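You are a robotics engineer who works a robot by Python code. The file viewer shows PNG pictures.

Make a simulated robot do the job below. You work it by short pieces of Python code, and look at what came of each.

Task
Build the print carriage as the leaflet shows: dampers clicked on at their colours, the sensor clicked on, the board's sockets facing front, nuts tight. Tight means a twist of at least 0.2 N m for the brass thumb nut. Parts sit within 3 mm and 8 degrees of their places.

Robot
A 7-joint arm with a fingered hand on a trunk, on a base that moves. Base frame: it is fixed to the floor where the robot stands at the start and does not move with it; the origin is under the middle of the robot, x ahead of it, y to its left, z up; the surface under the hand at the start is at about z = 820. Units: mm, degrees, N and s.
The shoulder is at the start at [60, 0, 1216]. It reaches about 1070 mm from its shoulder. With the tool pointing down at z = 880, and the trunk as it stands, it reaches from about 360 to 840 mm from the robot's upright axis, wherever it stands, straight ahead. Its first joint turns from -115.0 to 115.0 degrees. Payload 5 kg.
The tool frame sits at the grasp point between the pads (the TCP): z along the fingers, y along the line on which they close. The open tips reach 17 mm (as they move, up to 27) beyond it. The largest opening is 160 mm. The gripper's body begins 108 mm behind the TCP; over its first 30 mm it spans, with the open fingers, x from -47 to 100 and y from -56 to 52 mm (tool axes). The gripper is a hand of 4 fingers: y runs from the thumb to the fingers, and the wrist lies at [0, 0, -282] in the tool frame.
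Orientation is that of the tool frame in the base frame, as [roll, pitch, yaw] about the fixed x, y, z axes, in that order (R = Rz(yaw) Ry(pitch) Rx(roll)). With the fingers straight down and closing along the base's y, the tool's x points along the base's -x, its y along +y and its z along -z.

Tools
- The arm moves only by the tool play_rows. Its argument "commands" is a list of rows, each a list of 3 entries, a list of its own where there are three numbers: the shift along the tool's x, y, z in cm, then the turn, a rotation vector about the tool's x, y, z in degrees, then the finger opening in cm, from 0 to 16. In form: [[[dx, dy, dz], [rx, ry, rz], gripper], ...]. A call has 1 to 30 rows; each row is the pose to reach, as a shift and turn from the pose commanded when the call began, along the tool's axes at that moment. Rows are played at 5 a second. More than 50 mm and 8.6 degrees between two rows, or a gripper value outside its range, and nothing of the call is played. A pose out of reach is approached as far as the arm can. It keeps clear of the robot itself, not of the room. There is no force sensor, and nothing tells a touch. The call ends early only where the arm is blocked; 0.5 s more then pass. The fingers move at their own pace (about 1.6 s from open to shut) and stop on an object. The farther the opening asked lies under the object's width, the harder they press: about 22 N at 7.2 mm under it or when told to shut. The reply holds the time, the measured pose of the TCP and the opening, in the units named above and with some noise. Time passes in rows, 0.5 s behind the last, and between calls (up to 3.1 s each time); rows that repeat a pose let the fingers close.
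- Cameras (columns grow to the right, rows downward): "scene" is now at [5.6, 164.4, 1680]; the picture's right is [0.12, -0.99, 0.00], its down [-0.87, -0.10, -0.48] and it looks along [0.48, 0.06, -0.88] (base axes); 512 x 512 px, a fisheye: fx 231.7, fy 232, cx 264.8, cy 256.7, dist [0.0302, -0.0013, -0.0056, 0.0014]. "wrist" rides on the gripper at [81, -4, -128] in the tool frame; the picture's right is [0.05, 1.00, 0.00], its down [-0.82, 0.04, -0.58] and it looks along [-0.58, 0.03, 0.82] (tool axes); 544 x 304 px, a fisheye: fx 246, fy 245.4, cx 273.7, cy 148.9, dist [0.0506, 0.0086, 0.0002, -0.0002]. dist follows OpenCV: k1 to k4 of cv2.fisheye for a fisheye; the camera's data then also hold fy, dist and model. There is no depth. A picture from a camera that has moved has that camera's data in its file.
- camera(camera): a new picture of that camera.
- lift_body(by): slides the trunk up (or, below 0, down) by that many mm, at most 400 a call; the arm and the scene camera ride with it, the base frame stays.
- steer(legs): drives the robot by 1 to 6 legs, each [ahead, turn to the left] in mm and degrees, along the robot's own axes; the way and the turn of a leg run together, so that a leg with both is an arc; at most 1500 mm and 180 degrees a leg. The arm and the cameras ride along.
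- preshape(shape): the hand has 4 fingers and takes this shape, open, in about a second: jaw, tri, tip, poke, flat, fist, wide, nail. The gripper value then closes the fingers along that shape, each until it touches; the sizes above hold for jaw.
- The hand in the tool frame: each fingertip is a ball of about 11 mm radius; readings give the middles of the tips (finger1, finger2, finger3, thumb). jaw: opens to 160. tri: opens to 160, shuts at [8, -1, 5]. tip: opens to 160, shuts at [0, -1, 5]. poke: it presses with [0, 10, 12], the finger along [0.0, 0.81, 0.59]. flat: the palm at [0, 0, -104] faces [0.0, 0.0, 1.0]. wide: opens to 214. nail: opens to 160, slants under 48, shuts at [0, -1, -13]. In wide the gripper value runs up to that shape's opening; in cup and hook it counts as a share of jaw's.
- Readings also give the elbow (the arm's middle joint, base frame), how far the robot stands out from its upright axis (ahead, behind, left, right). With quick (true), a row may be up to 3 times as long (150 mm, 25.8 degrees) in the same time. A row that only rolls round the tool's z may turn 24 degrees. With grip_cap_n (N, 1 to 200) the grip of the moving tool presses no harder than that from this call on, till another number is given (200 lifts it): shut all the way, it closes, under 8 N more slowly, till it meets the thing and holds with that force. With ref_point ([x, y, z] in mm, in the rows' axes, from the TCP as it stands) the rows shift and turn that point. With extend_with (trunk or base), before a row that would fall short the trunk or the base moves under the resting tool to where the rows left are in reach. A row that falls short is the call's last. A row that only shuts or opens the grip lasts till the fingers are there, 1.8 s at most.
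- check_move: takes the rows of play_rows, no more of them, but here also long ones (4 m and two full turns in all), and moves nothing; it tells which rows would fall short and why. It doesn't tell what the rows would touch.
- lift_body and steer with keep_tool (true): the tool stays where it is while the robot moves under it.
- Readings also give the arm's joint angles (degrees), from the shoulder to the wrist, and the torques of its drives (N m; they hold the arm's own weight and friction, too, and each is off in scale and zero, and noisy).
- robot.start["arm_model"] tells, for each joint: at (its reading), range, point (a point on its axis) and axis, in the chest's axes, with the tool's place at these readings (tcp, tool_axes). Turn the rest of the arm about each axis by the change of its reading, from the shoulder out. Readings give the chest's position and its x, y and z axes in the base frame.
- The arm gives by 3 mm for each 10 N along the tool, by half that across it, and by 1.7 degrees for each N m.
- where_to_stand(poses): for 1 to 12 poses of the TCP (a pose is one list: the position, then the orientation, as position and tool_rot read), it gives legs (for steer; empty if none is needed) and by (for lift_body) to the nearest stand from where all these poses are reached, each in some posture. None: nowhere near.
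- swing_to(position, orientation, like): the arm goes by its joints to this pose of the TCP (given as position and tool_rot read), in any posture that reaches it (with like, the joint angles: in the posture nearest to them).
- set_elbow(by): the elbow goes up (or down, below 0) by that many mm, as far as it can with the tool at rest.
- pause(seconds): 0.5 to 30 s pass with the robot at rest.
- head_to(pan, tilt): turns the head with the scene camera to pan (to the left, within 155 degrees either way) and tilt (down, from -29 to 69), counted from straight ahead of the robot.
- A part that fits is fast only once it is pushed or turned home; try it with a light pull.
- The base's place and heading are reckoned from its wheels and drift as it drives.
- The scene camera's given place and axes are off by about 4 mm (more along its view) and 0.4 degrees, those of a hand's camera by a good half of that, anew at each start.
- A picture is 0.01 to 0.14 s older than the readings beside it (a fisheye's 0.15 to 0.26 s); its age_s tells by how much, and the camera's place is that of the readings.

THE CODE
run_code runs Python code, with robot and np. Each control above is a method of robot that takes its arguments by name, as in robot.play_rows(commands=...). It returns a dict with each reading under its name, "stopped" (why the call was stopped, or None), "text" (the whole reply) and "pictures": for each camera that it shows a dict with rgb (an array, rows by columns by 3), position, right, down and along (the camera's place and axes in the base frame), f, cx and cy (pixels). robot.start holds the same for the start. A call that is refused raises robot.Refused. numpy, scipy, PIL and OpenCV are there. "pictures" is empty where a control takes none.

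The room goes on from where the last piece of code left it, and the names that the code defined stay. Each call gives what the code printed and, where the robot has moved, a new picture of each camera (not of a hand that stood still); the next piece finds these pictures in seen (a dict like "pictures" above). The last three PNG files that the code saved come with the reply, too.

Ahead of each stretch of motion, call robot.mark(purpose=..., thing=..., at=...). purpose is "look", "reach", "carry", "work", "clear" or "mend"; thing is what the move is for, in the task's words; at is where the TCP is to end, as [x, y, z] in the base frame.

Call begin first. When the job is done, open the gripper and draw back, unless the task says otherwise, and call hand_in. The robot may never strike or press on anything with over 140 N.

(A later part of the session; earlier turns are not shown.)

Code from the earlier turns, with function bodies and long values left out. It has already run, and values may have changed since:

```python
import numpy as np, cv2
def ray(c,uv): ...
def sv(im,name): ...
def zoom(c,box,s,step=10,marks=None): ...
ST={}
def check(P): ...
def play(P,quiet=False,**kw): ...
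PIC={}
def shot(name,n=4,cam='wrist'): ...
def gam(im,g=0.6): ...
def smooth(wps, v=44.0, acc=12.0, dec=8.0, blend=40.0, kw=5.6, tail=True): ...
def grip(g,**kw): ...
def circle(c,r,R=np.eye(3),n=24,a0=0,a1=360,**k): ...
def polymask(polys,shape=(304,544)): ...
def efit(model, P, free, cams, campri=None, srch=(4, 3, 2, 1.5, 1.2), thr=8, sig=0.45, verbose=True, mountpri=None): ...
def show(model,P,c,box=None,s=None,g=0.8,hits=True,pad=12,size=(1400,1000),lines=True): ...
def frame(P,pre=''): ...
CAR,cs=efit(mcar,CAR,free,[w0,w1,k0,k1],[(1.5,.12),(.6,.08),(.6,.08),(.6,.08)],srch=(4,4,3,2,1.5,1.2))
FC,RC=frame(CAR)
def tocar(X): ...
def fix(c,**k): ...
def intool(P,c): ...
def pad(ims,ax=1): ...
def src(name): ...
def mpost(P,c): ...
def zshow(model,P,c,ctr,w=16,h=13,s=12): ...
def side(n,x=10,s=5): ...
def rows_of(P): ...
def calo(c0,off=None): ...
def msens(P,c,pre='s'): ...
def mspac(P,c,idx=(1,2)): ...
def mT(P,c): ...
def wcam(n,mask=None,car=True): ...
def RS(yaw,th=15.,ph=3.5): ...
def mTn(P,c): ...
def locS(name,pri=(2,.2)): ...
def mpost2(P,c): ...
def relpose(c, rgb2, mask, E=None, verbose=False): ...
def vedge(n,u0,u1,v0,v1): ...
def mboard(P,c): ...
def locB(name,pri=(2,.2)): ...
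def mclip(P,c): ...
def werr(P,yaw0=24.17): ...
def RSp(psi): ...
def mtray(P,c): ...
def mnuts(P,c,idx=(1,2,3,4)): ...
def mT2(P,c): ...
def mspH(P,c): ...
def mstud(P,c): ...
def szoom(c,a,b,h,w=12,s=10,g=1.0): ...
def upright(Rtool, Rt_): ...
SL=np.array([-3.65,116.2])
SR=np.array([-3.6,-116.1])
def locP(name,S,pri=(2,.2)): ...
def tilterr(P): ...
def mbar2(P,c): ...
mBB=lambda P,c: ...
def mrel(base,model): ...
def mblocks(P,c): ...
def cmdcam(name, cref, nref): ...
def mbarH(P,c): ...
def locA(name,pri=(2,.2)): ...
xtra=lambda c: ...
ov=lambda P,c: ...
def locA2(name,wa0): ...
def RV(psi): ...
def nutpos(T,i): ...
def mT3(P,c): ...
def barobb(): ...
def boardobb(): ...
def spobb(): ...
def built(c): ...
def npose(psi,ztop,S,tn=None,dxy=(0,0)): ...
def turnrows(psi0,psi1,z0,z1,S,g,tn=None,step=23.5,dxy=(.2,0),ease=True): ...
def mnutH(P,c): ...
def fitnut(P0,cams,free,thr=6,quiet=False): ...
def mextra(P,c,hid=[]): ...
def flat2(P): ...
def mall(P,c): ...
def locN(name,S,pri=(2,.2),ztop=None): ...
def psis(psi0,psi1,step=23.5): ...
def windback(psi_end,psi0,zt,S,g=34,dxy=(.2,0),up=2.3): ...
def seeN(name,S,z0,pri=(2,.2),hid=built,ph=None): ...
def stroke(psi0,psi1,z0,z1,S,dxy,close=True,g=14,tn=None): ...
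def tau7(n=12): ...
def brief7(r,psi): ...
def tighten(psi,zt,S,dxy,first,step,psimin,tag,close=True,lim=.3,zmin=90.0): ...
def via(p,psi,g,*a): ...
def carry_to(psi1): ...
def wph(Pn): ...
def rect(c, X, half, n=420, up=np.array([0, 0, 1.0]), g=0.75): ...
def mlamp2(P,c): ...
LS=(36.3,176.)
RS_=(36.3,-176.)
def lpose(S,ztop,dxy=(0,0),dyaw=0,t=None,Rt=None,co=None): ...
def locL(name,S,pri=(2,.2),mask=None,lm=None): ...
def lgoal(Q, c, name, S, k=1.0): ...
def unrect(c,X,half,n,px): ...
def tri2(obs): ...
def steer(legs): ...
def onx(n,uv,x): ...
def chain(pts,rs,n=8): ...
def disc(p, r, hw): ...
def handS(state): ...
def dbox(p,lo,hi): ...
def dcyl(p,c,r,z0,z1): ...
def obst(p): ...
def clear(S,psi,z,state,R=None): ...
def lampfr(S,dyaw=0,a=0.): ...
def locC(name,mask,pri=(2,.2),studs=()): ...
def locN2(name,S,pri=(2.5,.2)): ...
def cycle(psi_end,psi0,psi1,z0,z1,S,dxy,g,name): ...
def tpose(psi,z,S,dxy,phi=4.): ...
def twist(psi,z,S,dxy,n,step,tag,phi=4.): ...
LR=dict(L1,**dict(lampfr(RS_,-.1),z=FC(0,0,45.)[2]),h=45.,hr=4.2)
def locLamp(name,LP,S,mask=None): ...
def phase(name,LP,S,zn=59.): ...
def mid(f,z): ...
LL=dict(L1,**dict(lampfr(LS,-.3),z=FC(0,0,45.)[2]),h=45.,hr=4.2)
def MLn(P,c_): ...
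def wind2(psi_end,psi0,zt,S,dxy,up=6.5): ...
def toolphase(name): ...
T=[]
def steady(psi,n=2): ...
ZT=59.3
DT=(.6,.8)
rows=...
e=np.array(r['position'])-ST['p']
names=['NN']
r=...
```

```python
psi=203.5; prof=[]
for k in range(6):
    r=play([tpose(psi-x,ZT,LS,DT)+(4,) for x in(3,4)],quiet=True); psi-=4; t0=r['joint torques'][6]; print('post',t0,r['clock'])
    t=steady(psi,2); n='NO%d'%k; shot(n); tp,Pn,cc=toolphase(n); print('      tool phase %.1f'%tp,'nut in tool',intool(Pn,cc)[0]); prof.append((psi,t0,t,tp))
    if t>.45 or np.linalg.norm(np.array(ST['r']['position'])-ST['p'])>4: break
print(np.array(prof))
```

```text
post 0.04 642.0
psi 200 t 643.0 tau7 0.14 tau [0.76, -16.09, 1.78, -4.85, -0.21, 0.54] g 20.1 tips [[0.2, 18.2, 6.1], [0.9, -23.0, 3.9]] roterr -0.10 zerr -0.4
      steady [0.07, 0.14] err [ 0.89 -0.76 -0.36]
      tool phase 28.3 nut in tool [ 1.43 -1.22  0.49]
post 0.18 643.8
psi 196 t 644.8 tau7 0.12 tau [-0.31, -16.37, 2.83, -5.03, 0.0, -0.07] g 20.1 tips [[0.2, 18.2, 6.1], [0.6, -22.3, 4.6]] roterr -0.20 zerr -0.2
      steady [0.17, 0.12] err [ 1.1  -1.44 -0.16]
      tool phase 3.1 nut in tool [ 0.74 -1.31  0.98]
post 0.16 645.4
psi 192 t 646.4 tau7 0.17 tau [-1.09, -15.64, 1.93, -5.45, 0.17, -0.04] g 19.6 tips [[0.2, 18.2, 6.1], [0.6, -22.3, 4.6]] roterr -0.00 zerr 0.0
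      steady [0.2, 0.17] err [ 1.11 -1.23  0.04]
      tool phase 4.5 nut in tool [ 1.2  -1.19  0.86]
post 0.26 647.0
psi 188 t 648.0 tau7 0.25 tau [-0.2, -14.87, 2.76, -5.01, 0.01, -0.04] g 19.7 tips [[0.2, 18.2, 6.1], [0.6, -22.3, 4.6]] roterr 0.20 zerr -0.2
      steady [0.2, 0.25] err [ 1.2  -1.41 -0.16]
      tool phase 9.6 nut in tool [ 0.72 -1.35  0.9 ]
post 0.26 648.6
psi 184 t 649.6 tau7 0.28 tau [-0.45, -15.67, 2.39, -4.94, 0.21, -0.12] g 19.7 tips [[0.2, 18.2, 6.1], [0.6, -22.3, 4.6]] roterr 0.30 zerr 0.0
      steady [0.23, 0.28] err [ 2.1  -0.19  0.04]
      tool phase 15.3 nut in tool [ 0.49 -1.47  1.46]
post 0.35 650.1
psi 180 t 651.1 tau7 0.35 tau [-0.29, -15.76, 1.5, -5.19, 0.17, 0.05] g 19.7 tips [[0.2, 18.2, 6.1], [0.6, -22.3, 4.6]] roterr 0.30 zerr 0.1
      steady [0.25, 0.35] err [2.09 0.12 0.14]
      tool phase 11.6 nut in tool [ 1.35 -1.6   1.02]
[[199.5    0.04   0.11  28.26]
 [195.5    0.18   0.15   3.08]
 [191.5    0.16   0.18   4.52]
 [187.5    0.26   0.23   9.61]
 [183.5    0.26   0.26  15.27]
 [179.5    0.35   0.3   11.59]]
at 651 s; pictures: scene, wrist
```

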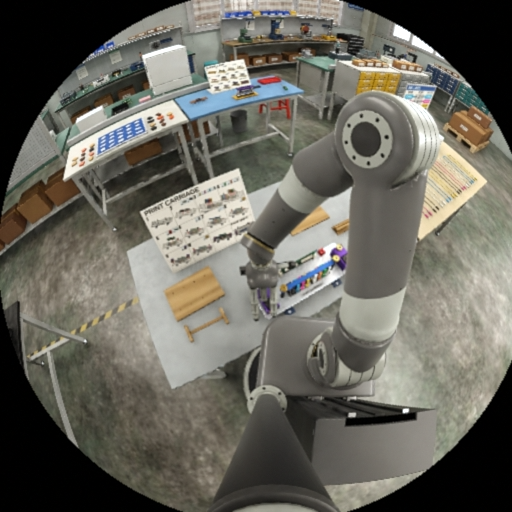

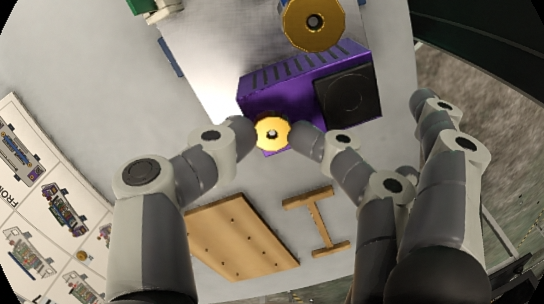

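```python
for k in range(6,12):
    r=play([tpose(psi-x,ZT,LS,DT)+(4,) for x in(3,4)],quiet=True); psi-=4; t0=r['joint torques'][6]
    t=steady(psi,1); n='NO%d'%k; shot(n); tp,Pn,cc=toolphase(n); print('      post',t0,'tool phase %.1f'%tp,'nut in tool',intool(Pn,cc)[0]); prof.append((psi,t0,t,tp))
    e=np.array(ST['r']['position'])-ST['p']; m=(t+t0)/2
    if m>.5 or m<.2 or np.linalg.norm(e)>4 or e[2]>2.5: break
print(np.array(prof))
sv(pad([gam(zoom(PIC['NO%d'%j],(238,102,302,166),4,0),1.2) for j in range(5,k+1)],1),'a.png')
```

```text
psi 176 t 653.0 tau7 0.32 tau [-0.45, -15.46, 1.82, -5.2, 0.31, 0.04] g 19.7 tips [[0.2, 18.2, 6.1], [0.6, -22.3, 4.6]] roterr 0.60 zerr -0.2
      steady [0.32] err [ 2.17 -0.16 -0.16]
      post 0.52 tool phase 19.3 nut in tool [ 0.61 -1.67  1.42]
psi 172 t 654.2 tau7 0.35 tau [0.09, -15.38, 1.67, -4.76, 0.34, -0.07] g 19.8 tips [[0.2, 18.2, 6.1], [-0.1, -21.7, 2.9]] roterr 0.30 zerr 0.0
      steady [0.35] err [1.75 0.06 0.04]
      post 0.38 tool phase 18.9 nut in tool [ 0.32 -1.19  1.75]
psi 168 t 655.3 tau7 0.48 tau [-0.67, -14.09, 2.47, -5.05, 0.59, -0.01] g 20.3 tips [[0.2, 18.2, 6.1], [-0.1, -21.7, 2.9]] roterr 0.70 zerr 0.0
      steady [0.48] err [1.62 0.08 0.04]
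      post 0.39 tool phase 20.3 nut in tool [ 0.9  -1.34  1.03]
psi 164 t 656.5 tau7 0.49 tau [-0.71, -14.16, 2.22, -2.77, 0.65, 0.57] g 20.5 tips [[0.2, 18.2, 6.1], [-0.1, -21.7, 2.9]] roterr 0.30 zerr 1.4
      steady [0.49] err [1.88 0.31 1.44]
      post 0.41 tool phase 24.8 nut in tool [-1.46 -2.03  1.34]
psi 160 t 657.8 tau7 0.30 tau [0.52, -14.67, 0.15, -1.64, 0.09, 1.36] g 20.0 tips [[0.2, 18.2, 6.1], [-0.1, -21.7, 2.9]] roterr 0.50 zerr -0.2
      steady [0.3] err [ 1.94  1.43 -0.16]
      post 0.34 tool phase 26.0 nut in tool [-0.8  -0.63  1.11]
psi 156 t 659.0 tau7 0.33 tau [1.13, -13.85, -1.02, 1.22, 0.03, 2.67] g 19.8 tips [[0.0, 17.9, 6.1], [-0.1, -21.7, 2.9]] roterr 0.40 zerr -0.2
      steady [0.33] err [ 3.4   3.26 -0.16]
      post 0.41 tool phase 28.4 nut in tool [ 0.75 -0.43  1.27]
[[199.5    0.04   0.11  28.26]
 [195.5    0.18   0.15   3.08]
 [191.5    0.16   0.18   4.52]
 [187.5    0.26   0.23   9.61]
 [183.5    0.26   0.26  15.27]
 [179.5    0.35   0.3   11.59]
 [175.5    0.52   0.32  19.3 ]
 [171.5    0.38   0.35  18.88]
 [167.5    0.39   0.48  20.3 ]
 [163.5    0.41   0.49  24.78]
 [159.5    0.34   0.3   25.99]
 [155.5    0.41   0.33  28.4 ]]
at 659 s; pictures: scene, wrist, a.png
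```

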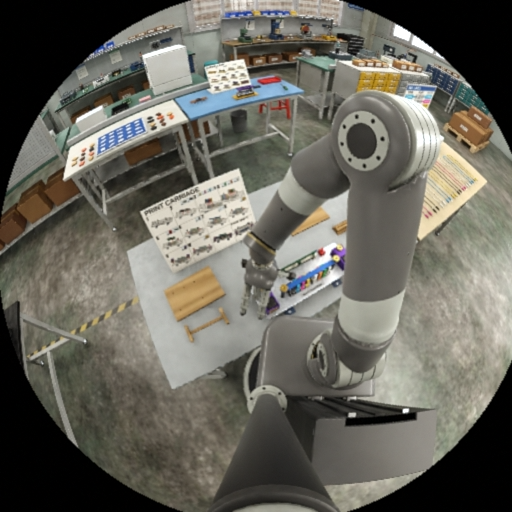

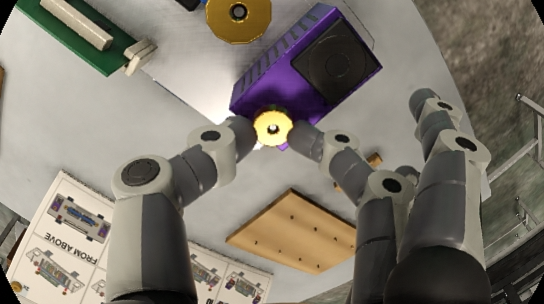

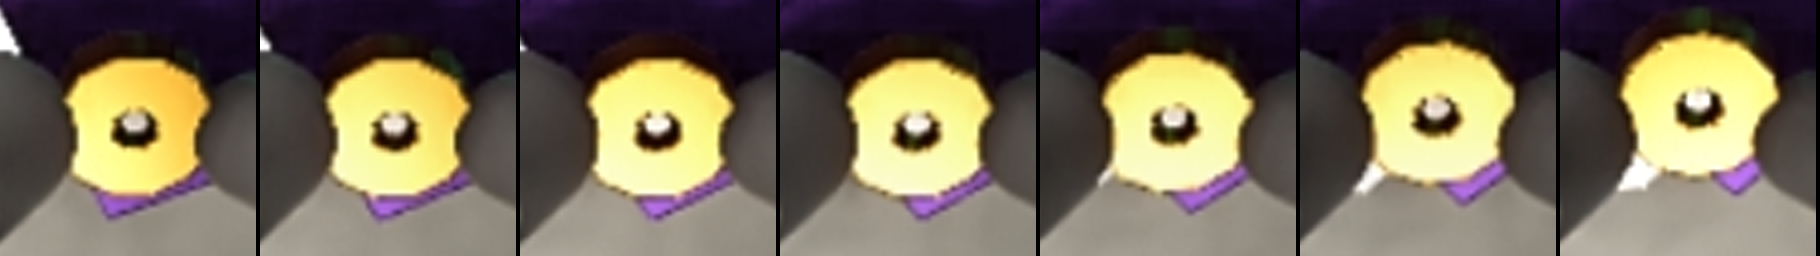

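```python
pe=FC(-15,0,200)
robot.mark(purpose="clear",thing="print carriage",at=[float(x) for x in pe])
r=grip(31,quiet=True); p0=ST['p'].copy()
W=[(p0+[0,0,14],None,35,None,5),via(p0+[0,0,80],150,60,None,35),via(pe,114.2,130)]
P_=smooth(W); print(len(P_),check(P_))
r=play(P_+[P_[-1]]); shot('Z0',n=8); shot('SZ',n=8,cam='scene')
sv(gam(zoom(PIC['Z0'],(100,0,450,170),4.2,0),.9),'a.png')
sv(gam(zoom(PIC['SZ'],(120,150,420,400),4.2,0),.9),'b.png')
```

```text
12 every row is in reach

t 663.3 pos [468.9, -51.7, 1057.8] rot [179.7, 0.2, -155.7] grip 130.4 stopped None
   q [13.9, -4.3, 19.7, 142.2, -10.0, 48.9, -135.4] tau [-1.15, -9.76, -0.38, -9.27, -0.1, -0.23, 0.04] trunk [-826.0, 164.0]
   err [ 2.23 -0.92 -0.56] rot err [ 0.36 -0.06  0.1 ]
at 663 s; pictures: scene, wrist, a.png, b.png
```

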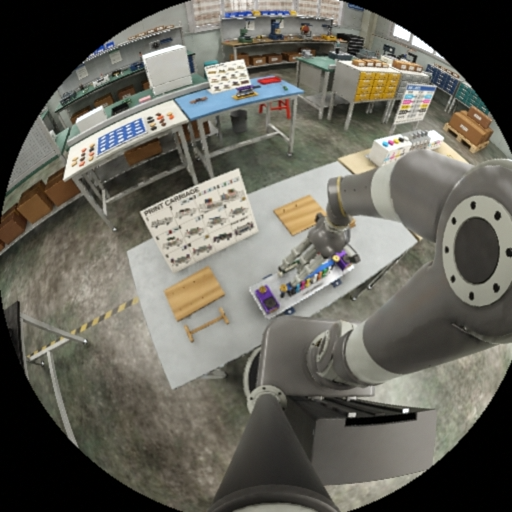

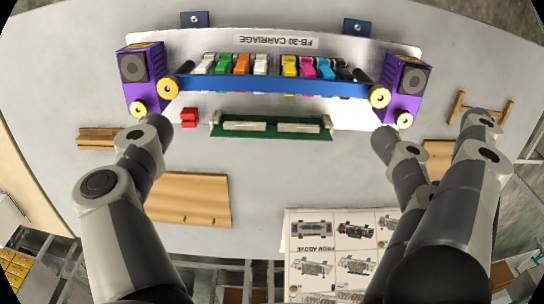

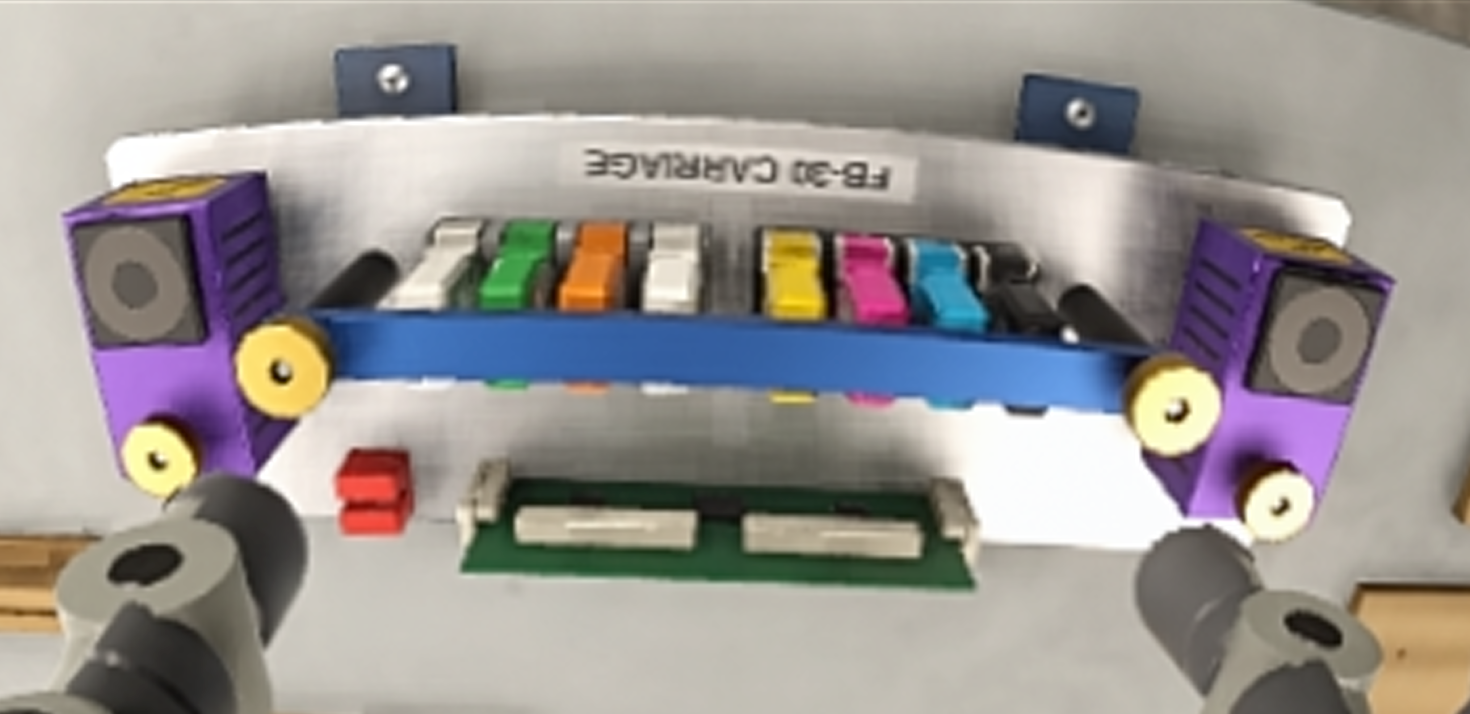

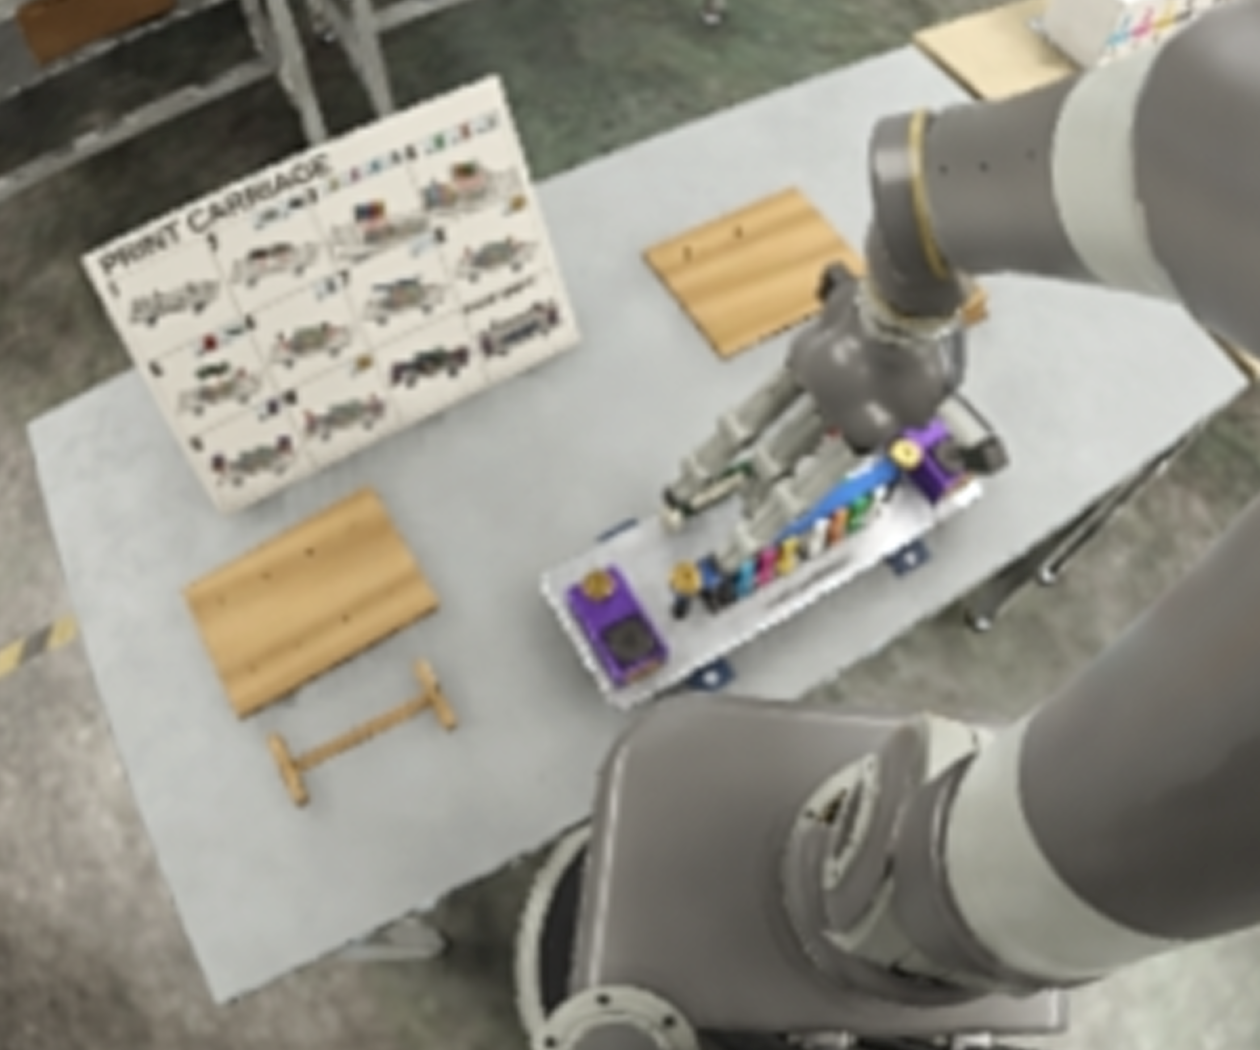

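```python
mZ=polymask([[(60,304),(72,180),(120,130),(140,108),(178,112),(178,150),(150,215),(195,304)],[(365,122),(420,128),(445,160),(455,105),(500,105),(530,304),(355,304),(385,200)]])
c=locC('Z0',mZ,(3,.3)); print(c['n'])
E=list(c['E'])
for S,LP in((LS,LL),(RS_,LR)):
    Q,(cc,)=efit(MLn,LP,dict(x=2,y=2,z=2,yaw=2),[fix(c,mask=mZ)],srch=(3,2,1.5,1.2),thr=5,verbose=False); print('lamp',tocar(frame(Q)[0](0,0,0))-[*S,0],'yaw %.1f'%(Q['yaw']-24.17)); E+=MLn(Q,c)
for S,z in((SL,87.8),(SR,87.8),(LS,59.1),(RS_,59.1)): E+=[circle(FC(*S,z),12.4,n=24),circle(FC(*S,z),3.2,n=12)]
sv(show(lambda P,c_:E,CAR,c,box=(100,15,450,150),s=4.2,hits=False),'a.png')
ims=[]
for n in('ND4','NA3','LA2','Z0'): pass
X=c['position']+ray(c,np.array([345.,228.]))*430
im=rect(c,X,105,n=700,g=1.2)
sv(pad([im[120:580],gam(zoom(PIC['NH2'],(300,150,440,250),4.6,0),.7)],1),'b.png')
for n in('NH','NH0','NH1','NH2','NH3'): print(n,PIC[n]['tips'][0],PIC[n]['tips'][2])
sv(pad([gam(zoom(PIC[n],(300,150,440,250),4.6,0),.7) for n in('NH2','NH3')],1),'c.png')
```

```text
674
lamp [-0.19  0.48 46.74] yaw -0.1
lamp [-0.14  0.99 46.63] yaw 0.1
NH [29.8, 104.8, -0.8] [-29.8, 104.9, -0.9]
NH0 [30.0, 95.2, 4.1] [-29.8, 95.1, 5.1]
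NH1 [30.0, 95.2, 4.1] [-29.8, 95.1, 5.1]
NH2 [30.0, 95.2, 4.1] [-29.8, 95.1, 5.1]
NH3 [30.0, 95.2, 4.1] [-29.8, 95.1, 5.1]
at 663 s; pictures: a.png, b.png, c.png
```

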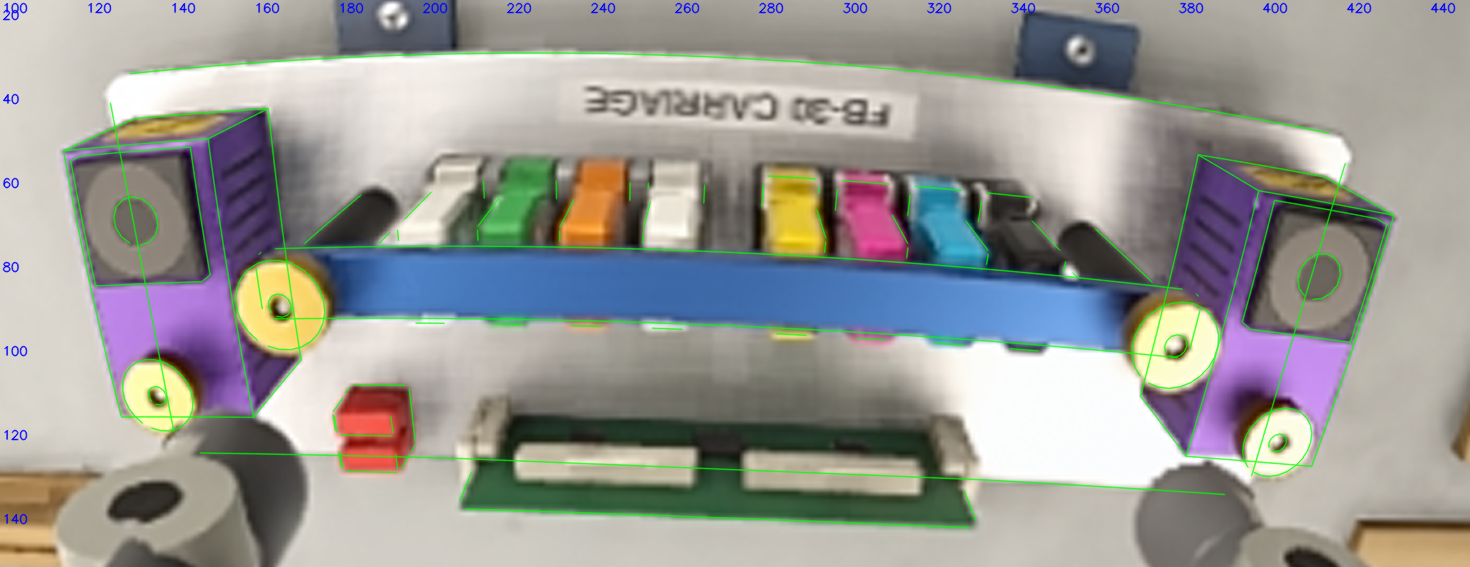

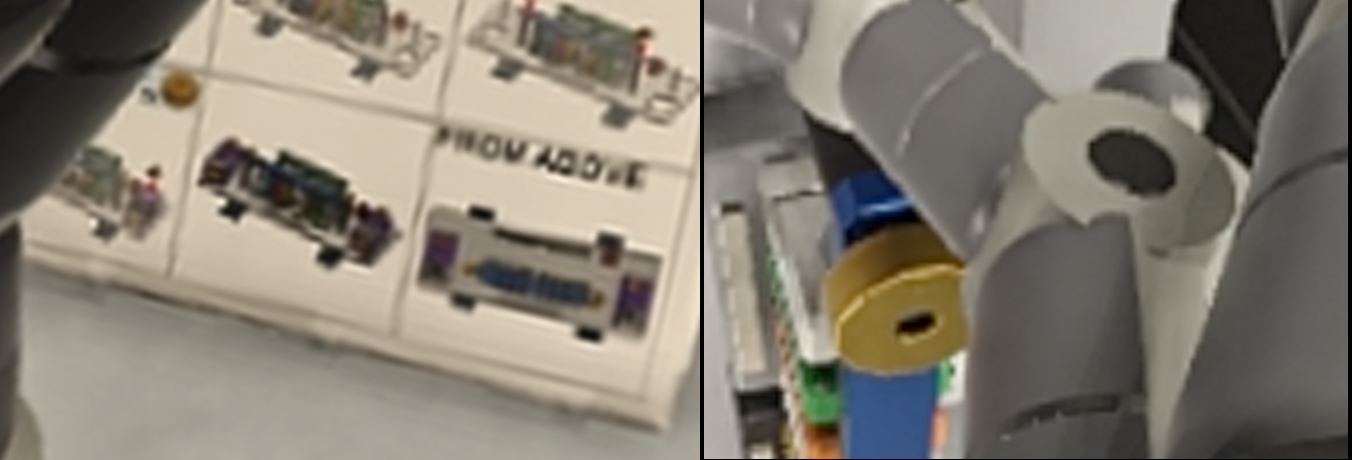

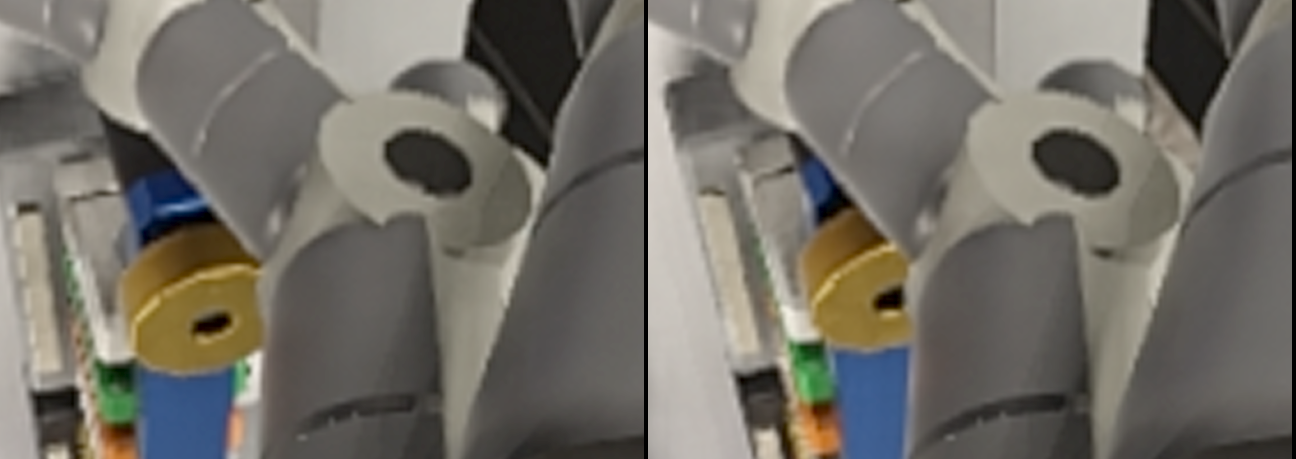

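Request:
hand_in()

```text
Handed in.
```

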